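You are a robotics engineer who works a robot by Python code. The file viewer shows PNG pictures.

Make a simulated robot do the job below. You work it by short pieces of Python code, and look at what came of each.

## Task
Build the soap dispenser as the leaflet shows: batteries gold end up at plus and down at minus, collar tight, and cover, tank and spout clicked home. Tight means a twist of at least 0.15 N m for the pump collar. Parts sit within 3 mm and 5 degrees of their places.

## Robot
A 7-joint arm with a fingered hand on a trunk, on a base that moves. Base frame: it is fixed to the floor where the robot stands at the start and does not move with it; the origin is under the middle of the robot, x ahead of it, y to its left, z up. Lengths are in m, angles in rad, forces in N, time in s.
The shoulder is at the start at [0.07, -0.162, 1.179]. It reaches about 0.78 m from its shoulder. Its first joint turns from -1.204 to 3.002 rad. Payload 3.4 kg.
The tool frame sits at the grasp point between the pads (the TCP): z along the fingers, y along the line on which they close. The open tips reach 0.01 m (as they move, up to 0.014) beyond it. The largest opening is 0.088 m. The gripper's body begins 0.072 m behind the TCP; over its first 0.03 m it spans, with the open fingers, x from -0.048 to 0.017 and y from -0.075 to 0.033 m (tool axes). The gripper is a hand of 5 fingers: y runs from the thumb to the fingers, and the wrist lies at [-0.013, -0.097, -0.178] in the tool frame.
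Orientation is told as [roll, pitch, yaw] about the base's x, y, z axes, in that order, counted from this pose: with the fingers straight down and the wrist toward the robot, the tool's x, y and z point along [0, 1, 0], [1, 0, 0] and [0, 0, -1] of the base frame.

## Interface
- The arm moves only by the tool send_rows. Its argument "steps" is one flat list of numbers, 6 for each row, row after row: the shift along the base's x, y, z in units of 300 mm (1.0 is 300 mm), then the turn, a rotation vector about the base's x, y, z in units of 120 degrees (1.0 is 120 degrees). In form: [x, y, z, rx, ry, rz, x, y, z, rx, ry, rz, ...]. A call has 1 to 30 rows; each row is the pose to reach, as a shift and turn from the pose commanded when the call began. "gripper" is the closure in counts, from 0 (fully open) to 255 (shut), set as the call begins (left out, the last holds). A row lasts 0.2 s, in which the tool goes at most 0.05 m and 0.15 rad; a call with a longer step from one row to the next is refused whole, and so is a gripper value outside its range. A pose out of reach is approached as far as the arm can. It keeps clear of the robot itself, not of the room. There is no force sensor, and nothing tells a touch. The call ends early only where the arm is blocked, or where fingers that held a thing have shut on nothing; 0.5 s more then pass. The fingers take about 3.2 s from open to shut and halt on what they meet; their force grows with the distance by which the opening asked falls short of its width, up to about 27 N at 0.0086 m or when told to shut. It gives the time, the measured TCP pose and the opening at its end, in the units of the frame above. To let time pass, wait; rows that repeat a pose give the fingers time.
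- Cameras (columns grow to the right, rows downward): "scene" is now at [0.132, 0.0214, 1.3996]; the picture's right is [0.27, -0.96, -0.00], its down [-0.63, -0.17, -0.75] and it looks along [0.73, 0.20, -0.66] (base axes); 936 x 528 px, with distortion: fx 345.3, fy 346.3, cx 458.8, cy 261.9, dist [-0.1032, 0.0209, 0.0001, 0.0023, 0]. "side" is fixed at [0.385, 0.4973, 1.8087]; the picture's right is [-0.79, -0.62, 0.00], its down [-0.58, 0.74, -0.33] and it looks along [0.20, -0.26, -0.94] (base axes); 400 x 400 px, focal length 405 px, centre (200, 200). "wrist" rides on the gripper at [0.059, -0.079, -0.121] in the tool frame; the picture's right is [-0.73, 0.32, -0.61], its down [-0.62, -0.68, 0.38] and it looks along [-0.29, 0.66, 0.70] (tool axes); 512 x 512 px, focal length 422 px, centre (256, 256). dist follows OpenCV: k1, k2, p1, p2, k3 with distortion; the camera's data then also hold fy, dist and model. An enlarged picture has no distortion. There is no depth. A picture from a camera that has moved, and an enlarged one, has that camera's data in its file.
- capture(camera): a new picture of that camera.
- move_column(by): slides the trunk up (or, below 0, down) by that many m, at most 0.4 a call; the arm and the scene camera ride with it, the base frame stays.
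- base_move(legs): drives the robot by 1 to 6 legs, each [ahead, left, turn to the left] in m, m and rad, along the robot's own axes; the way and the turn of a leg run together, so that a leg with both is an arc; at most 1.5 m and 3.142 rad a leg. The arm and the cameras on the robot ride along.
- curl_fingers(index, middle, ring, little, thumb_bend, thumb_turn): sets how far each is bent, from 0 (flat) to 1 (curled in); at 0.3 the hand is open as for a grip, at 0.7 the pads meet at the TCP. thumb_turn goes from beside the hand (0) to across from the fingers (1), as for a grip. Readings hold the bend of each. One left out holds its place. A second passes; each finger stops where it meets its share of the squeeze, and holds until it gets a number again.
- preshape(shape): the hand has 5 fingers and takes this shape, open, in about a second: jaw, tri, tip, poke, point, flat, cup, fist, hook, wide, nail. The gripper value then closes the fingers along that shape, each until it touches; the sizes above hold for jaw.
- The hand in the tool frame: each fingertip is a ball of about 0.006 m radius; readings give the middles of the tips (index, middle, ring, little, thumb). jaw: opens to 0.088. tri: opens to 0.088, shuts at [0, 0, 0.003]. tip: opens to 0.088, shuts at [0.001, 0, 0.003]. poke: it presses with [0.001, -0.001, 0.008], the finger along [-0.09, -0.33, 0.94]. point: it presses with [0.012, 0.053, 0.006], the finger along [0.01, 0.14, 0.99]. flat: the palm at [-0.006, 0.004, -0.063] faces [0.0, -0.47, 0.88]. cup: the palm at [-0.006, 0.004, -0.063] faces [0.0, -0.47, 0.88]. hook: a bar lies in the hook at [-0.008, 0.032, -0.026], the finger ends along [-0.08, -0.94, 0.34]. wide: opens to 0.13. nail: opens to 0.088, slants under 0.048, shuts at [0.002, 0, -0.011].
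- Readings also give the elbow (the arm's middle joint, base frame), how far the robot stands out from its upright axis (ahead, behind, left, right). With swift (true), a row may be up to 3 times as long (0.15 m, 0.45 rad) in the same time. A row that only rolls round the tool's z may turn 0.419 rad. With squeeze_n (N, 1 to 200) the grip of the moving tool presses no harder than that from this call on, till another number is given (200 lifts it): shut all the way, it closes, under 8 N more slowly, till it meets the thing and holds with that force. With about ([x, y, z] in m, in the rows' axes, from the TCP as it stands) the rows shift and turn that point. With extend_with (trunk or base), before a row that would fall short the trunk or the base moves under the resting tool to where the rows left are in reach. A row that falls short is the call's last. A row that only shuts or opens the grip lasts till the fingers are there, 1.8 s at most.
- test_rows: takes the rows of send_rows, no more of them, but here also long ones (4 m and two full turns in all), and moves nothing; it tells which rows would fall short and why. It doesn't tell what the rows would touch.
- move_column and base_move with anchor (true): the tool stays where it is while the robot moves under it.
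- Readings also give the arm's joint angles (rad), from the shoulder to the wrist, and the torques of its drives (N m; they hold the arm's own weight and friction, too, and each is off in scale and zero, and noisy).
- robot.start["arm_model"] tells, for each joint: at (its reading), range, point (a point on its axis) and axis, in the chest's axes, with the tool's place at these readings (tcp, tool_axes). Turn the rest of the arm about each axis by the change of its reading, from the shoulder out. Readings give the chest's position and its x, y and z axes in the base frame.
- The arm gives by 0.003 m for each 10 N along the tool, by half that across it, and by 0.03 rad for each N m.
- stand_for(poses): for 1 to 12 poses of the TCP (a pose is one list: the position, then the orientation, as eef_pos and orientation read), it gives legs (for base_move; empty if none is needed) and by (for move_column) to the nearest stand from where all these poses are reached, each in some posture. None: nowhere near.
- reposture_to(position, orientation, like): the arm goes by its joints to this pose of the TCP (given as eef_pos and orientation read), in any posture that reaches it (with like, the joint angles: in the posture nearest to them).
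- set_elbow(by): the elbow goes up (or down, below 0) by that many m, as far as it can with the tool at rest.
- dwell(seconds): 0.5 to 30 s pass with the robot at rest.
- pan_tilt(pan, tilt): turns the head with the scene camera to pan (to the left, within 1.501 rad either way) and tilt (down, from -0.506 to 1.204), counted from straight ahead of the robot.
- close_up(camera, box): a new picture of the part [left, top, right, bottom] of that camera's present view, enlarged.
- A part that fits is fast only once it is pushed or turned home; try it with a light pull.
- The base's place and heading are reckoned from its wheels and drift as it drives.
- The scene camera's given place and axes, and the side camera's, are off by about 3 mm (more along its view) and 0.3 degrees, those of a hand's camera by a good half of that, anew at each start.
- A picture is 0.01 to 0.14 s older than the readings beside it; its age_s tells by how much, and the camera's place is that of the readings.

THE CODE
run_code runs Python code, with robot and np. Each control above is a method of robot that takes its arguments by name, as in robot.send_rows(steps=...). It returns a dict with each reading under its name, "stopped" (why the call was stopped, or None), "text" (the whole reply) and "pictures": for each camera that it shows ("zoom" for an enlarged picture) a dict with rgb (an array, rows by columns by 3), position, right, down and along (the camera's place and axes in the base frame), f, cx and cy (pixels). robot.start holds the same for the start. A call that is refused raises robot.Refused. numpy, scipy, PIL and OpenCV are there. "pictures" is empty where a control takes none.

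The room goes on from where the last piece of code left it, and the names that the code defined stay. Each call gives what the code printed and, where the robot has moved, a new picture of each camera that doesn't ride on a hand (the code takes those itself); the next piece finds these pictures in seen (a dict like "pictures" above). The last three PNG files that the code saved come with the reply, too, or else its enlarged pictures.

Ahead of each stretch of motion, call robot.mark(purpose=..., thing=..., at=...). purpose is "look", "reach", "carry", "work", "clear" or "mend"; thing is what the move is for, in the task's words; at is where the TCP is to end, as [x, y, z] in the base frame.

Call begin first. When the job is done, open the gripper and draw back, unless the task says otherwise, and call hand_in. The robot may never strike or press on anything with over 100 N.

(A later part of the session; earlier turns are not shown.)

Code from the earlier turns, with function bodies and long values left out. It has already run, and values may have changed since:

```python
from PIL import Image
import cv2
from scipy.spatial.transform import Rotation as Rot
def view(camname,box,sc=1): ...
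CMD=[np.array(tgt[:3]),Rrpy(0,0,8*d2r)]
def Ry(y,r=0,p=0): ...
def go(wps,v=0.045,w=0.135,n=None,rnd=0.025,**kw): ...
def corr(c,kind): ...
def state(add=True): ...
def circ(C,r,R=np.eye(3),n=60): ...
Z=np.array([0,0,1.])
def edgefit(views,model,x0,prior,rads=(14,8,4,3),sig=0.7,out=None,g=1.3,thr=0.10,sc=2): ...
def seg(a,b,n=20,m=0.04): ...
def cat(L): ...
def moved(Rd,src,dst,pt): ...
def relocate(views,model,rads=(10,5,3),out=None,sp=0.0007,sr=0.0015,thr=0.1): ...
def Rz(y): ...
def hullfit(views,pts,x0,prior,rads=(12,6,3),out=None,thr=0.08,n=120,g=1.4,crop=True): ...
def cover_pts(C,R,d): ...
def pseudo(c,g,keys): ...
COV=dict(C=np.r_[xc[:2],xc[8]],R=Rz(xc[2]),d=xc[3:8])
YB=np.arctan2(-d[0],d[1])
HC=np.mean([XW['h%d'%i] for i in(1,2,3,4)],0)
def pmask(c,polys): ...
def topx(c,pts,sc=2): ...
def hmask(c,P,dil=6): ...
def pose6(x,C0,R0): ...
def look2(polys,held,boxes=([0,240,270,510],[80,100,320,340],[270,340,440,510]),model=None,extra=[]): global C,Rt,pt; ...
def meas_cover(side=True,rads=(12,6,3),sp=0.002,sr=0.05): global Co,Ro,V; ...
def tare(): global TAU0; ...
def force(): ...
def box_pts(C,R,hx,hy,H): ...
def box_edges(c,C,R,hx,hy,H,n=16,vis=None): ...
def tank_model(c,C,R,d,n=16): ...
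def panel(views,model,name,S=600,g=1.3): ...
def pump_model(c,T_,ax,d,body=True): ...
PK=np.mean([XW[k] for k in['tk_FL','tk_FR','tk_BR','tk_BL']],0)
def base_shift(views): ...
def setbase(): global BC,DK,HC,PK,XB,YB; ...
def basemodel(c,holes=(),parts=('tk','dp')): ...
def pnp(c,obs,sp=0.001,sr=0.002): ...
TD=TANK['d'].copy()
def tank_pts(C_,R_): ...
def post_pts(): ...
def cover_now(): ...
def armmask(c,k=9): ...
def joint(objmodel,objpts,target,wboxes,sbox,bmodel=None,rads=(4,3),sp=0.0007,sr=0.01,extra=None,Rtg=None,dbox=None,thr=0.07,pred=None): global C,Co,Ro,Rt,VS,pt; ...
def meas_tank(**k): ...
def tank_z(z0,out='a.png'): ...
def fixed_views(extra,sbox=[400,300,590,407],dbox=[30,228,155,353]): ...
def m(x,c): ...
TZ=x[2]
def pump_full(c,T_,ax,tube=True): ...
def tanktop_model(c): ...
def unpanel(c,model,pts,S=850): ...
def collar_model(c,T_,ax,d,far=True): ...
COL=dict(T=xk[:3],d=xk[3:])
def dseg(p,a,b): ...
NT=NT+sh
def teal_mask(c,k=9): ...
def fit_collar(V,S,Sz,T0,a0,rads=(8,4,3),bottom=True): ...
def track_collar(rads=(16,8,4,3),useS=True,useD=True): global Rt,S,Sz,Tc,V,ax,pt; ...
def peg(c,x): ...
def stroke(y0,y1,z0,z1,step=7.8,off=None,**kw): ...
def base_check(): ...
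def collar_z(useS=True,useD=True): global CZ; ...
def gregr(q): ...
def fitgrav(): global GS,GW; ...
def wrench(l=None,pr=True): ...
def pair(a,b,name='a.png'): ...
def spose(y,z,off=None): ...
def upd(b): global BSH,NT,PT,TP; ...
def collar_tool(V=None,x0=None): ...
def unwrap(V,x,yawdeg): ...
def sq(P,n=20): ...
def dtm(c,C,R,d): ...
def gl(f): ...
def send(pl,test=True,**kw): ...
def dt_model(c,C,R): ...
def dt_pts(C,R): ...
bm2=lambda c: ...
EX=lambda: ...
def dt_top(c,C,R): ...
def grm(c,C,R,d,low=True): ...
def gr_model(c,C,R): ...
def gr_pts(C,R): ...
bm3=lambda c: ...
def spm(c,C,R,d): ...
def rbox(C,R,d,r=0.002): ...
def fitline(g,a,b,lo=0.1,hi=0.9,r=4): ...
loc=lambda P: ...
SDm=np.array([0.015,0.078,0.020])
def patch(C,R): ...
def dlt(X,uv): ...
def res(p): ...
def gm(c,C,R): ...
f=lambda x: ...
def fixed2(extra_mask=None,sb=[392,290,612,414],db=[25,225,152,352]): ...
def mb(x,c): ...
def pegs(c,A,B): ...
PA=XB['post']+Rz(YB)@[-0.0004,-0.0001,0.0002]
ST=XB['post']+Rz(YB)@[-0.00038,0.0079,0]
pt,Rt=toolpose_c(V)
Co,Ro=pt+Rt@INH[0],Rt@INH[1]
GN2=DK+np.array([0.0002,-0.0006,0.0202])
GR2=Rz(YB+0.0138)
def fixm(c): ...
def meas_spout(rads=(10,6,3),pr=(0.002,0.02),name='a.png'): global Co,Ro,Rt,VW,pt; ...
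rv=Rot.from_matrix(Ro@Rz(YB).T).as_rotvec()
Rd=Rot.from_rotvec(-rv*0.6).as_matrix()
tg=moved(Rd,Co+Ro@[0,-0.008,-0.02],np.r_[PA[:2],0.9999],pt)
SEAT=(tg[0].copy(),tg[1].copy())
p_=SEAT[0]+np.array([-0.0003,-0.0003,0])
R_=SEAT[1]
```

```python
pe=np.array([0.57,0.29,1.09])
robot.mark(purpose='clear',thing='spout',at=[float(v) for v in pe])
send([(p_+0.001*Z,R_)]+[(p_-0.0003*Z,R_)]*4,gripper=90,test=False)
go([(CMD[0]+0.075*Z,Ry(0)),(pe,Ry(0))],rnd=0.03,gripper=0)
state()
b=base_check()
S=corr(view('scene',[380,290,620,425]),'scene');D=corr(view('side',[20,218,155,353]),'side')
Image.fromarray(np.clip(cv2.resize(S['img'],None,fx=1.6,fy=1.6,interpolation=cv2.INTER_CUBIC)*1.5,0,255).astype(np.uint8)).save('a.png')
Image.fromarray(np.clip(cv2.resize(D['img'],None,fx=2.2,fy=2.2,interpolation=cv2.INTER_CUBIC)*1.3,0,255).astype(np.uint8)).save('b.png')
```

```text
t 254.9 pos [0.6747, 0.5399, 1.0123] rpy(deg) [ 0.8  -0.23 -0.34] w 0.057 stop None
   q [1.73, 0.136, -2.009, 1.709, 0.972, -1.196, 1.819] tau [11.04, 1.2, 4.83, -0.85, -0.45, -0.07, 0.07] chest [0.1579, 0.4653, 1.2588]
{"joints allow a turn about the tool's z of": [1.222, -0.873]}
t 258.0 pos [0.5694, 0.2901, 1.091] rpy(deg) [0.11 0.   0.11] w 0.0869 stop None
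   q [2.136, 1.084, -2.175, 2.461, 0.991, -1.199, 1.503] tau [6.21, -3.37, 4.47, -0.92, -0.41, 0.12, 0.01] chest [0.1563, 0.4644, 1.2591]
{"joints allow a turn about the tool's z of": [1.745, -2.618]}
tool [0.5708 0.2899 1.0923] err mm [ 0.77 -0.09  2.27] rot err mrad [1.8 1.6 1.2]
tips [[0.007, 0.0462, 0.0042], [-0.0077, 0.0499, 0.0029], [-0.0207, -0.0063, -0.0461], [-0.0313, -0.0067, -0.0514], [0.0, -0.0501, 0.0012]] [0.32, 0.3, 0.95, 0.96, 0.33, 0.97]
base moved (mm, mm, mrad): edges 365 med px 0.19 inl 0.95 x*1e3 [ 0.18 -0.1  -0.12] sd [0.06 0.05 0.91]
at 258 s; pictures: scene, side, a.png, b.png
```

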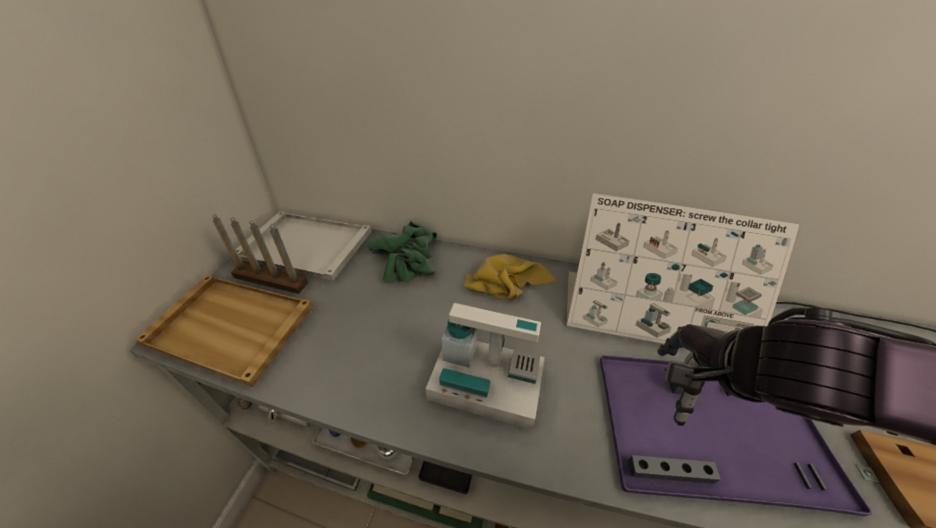

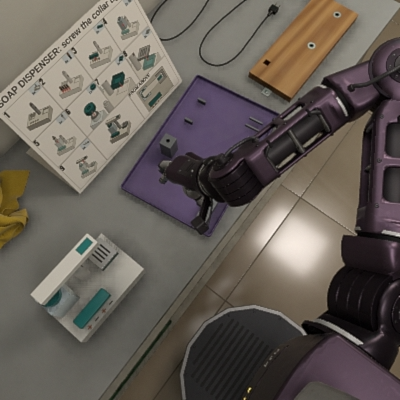

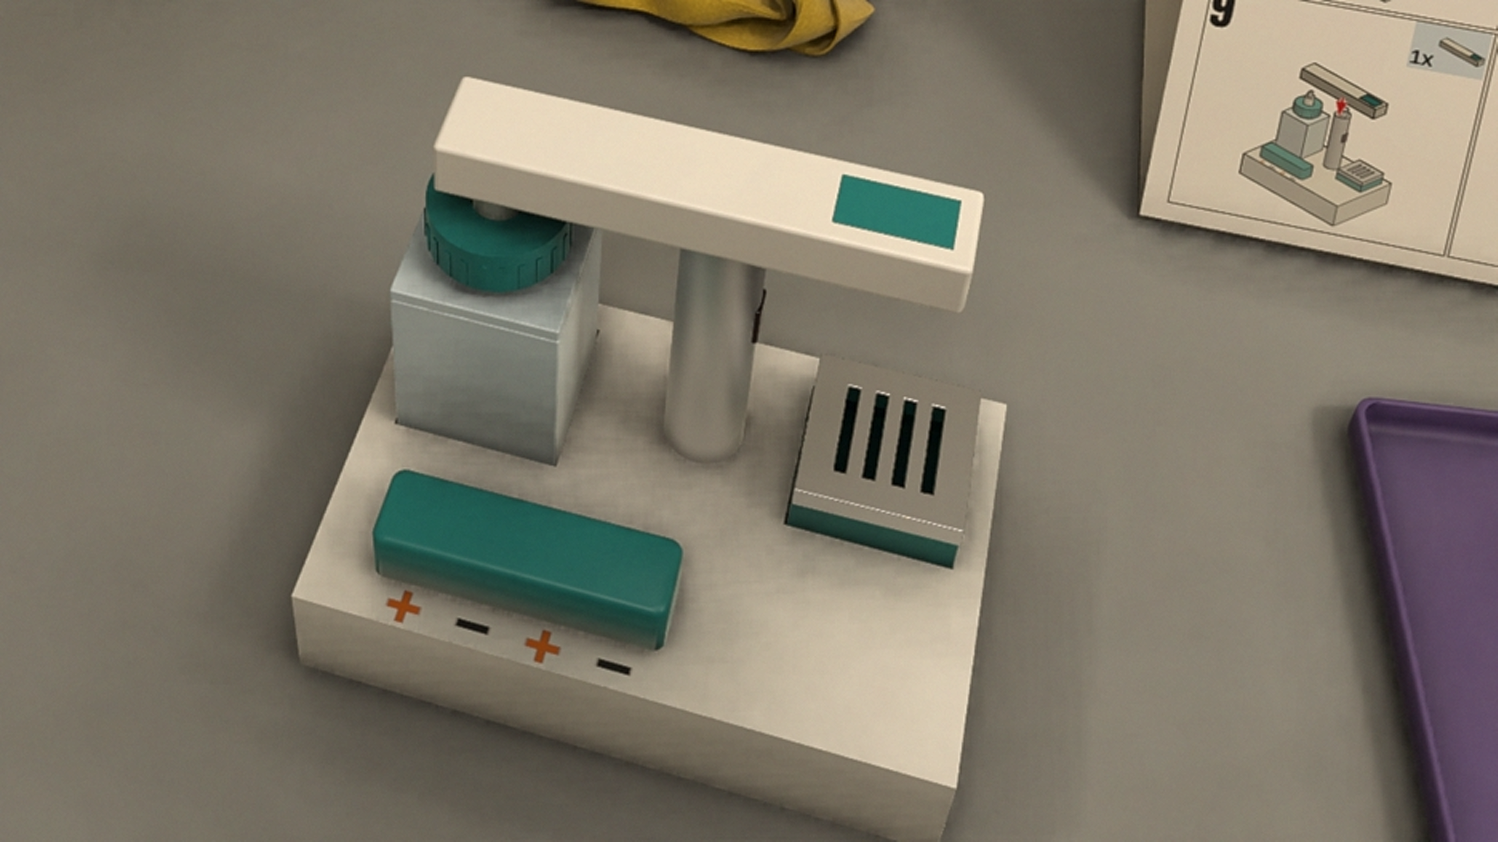

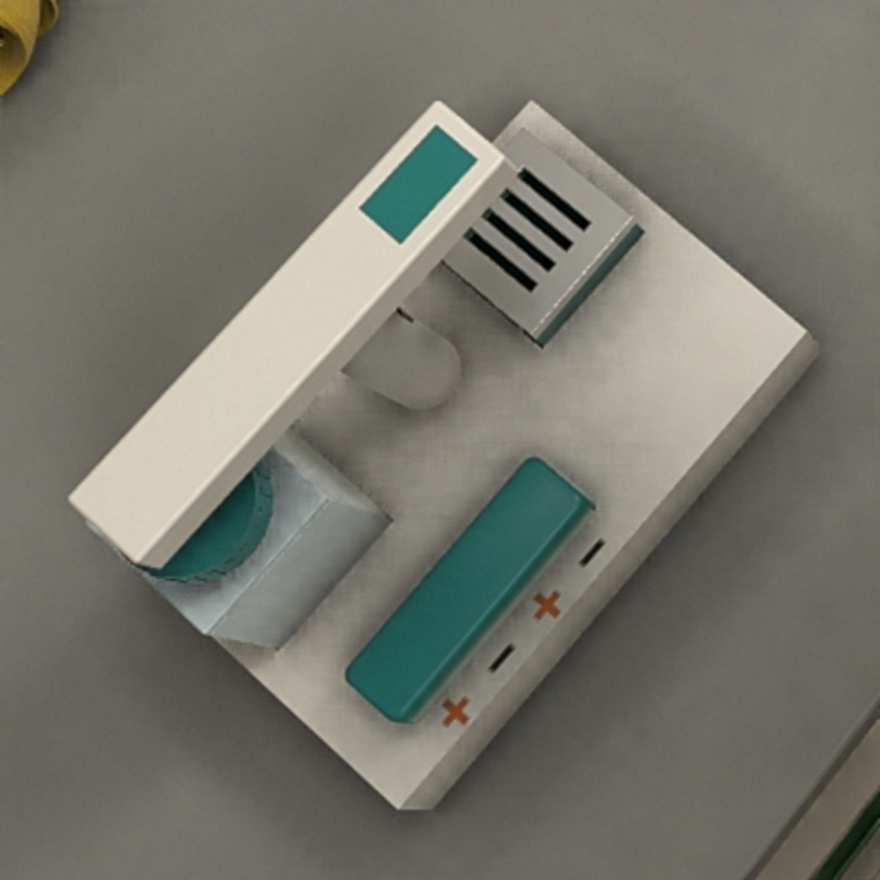

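```python
SP=rbox(ST,Rz(YB),SDm)
for v in(S,D):
    v['mask']=np.zeros(v['img'].shape[:2],bool)
    for P in EX()+[gr_pts(GN2,GR2),SP]: v['mask']|=hmask(v,P,4)
    relocate([v],lambda c:basemodel(c,(),()),rads=(4,3),sp=0.0004,sr=0.0004,thr=0.06)
    v['mask']=np.zeros(v['img'].shape[:2],bool)
pri=lambda x:np.r_[x[:3]/0.003,x[3:]/0.02]
print('spout');hullfit([S,D],lambda x:rbox(*pose6(x,ST,Rz(YB)),SDm,0.0018),np.zeros(6),pri,rads=(5,3),n=240,thr=0.05)
print('cover');hullfit([S,D],lambda x:cover_pts(*pose6(x,HC,Rz(YB)),COV['d']),np.zeros(6),pri,rads=(5,3),n=200,thr=0.05)
for v in(S,D): v['mask']=hmask(v,SP,4)
print('grid');edgefit([S,D],lambda x,c:gr_model(c,*pose6(x,DK+0.0203*Z,Rz(YB))),np.zeros(6),pri,rads=(3,2.5),thr=0.05)
print('collar');edgefit([S,D],lambda x,c:collar_model(c,PK+0.0937*Z+x[:3],Z,COL['d']),np.zeros(3),lambda x:x/[0.001,0.001,0.003],rads=(4,3),thr=0.05)
for v in(S,D): v['mask']|=hmask(v,np.vstack([circ(NT+h*Z,0.024,n=16) for h in(-0.01,0.008)]),3)
print('tank');edgefit([S,D],lambda x,c:(lambda P:cat([sq(P[4:]),seg(P[5],P[5]-0.06*Z,16),seg(P[7],P[7]-0.06*Z,16)]))(box_pts(PK+TZ*Z+x[:3],Rz(YB+x[3]),TD[0],TD[0],TD[1])),np.zeros(4),lambda x:x/[0.001,0.001,0.003,0.03],rads=(4,3),thr=0.04)
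Image.fromarray(np.hstack([cv2.resize(robot.start['pictures']['side']['rgb'],None,fx=1.8,fy=1.8),cv2.resize(seen['side']['rgb'],None,fx=1.8,fy=1.8)])).save('a.png')
```

```text
edges 143 med px 0.08 inl 1.0 x*1e3 [ 0.08  0.1  -0.29  0.04  0.1   0.02] sd [0.25 0.23 0.3  0.35 0.33 0.37]
edges 129 med px 0.13 inl 1.0 x*1e3 [ 0.03 -0.06 -0.18 -0.07  0.02  0.  ] sd [0.29 0.28 0.37 0.3  0.3  0.39]
spout
edges 476 med px 0.16 inl 0.98 x*1e3 [-0.09 -0.16  0.08 -4.83  2.52 -0.55] sd [ 0.18  0.1   0.2   4.02 12.37  2.71]
edges 476 med px 0.1 inl 0.99 x*1e3 [-0.14 -0.19  0.12 -4.39  1.32  0.02] sd [ 0.18  0.1   0.2   4.07 12.42  2.73]
cover
edges 388 med px 0.47 inl 0.78 x*1e3 [  2.01   0.59  -2.44  16.4  -44.61  17.3 ] sd [ 0.26  0.14  0.43  9.99 10.57  4.9 ]
edges 367 med px 0.3 inl 0.85 x*1e3 [  1.46   0.55  -1.69  23.98 -31.91  22.58] sd [ 0.28  0.15  0.45 10.04 10.98  5.05]
grid
edges 307 med px 0.27 inl 0.96 x*1e3 [-0.32 -0.6   0.62  2.18 31.93 14.43] sd [ 0.48  0.06  0.75 12.04  7.61  4.72]
collar
edges 104 med px 0.12 inl 0.94 x*1e3 [ 0.36  0.04 -0.7 ] sd [0.33 0.17 0.53]
tank
edges 112 med px 0.11 inl 0.95 x*1e3 [ 0.27  0.05 -0.33  1.24] sd [0.41 0.16 0.68 5.42]
at 258 s; pictures: a.png
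```

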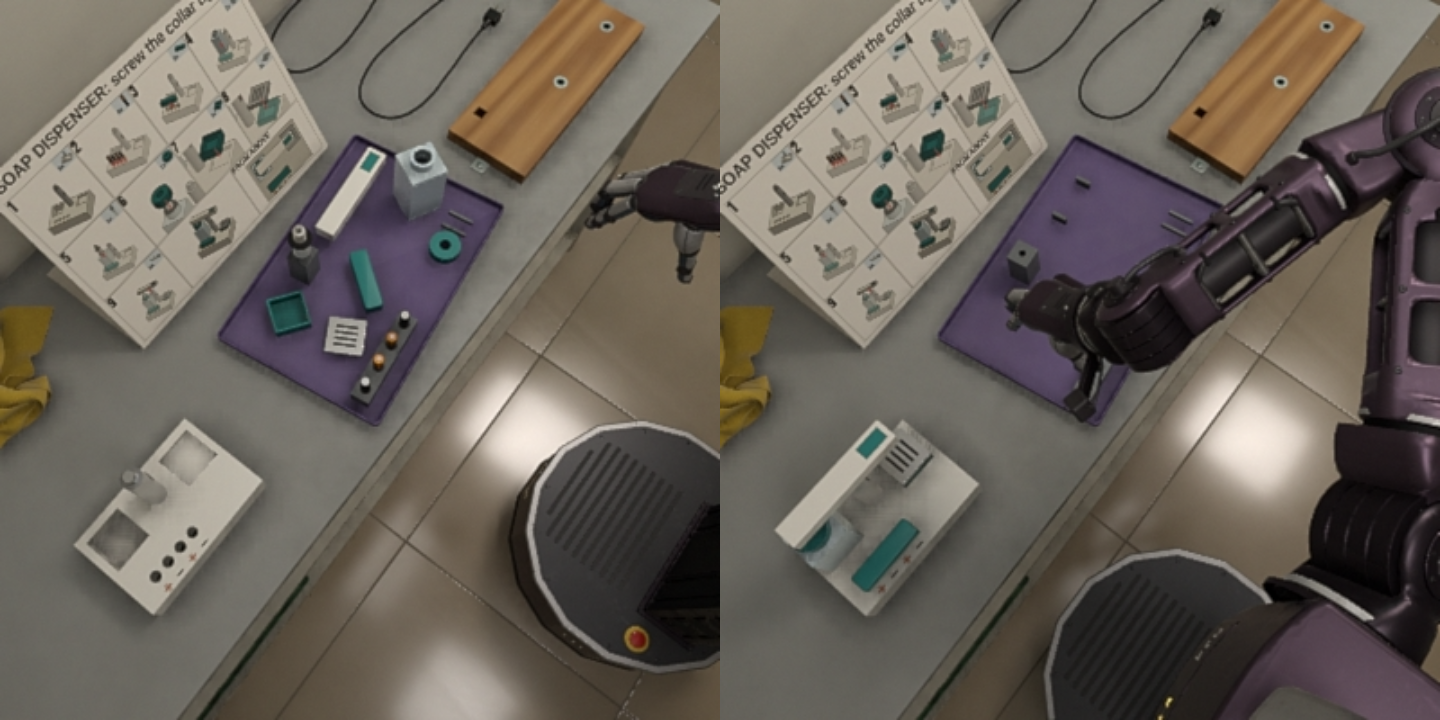

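Request:
hand_in()

```text
Handed in.
```

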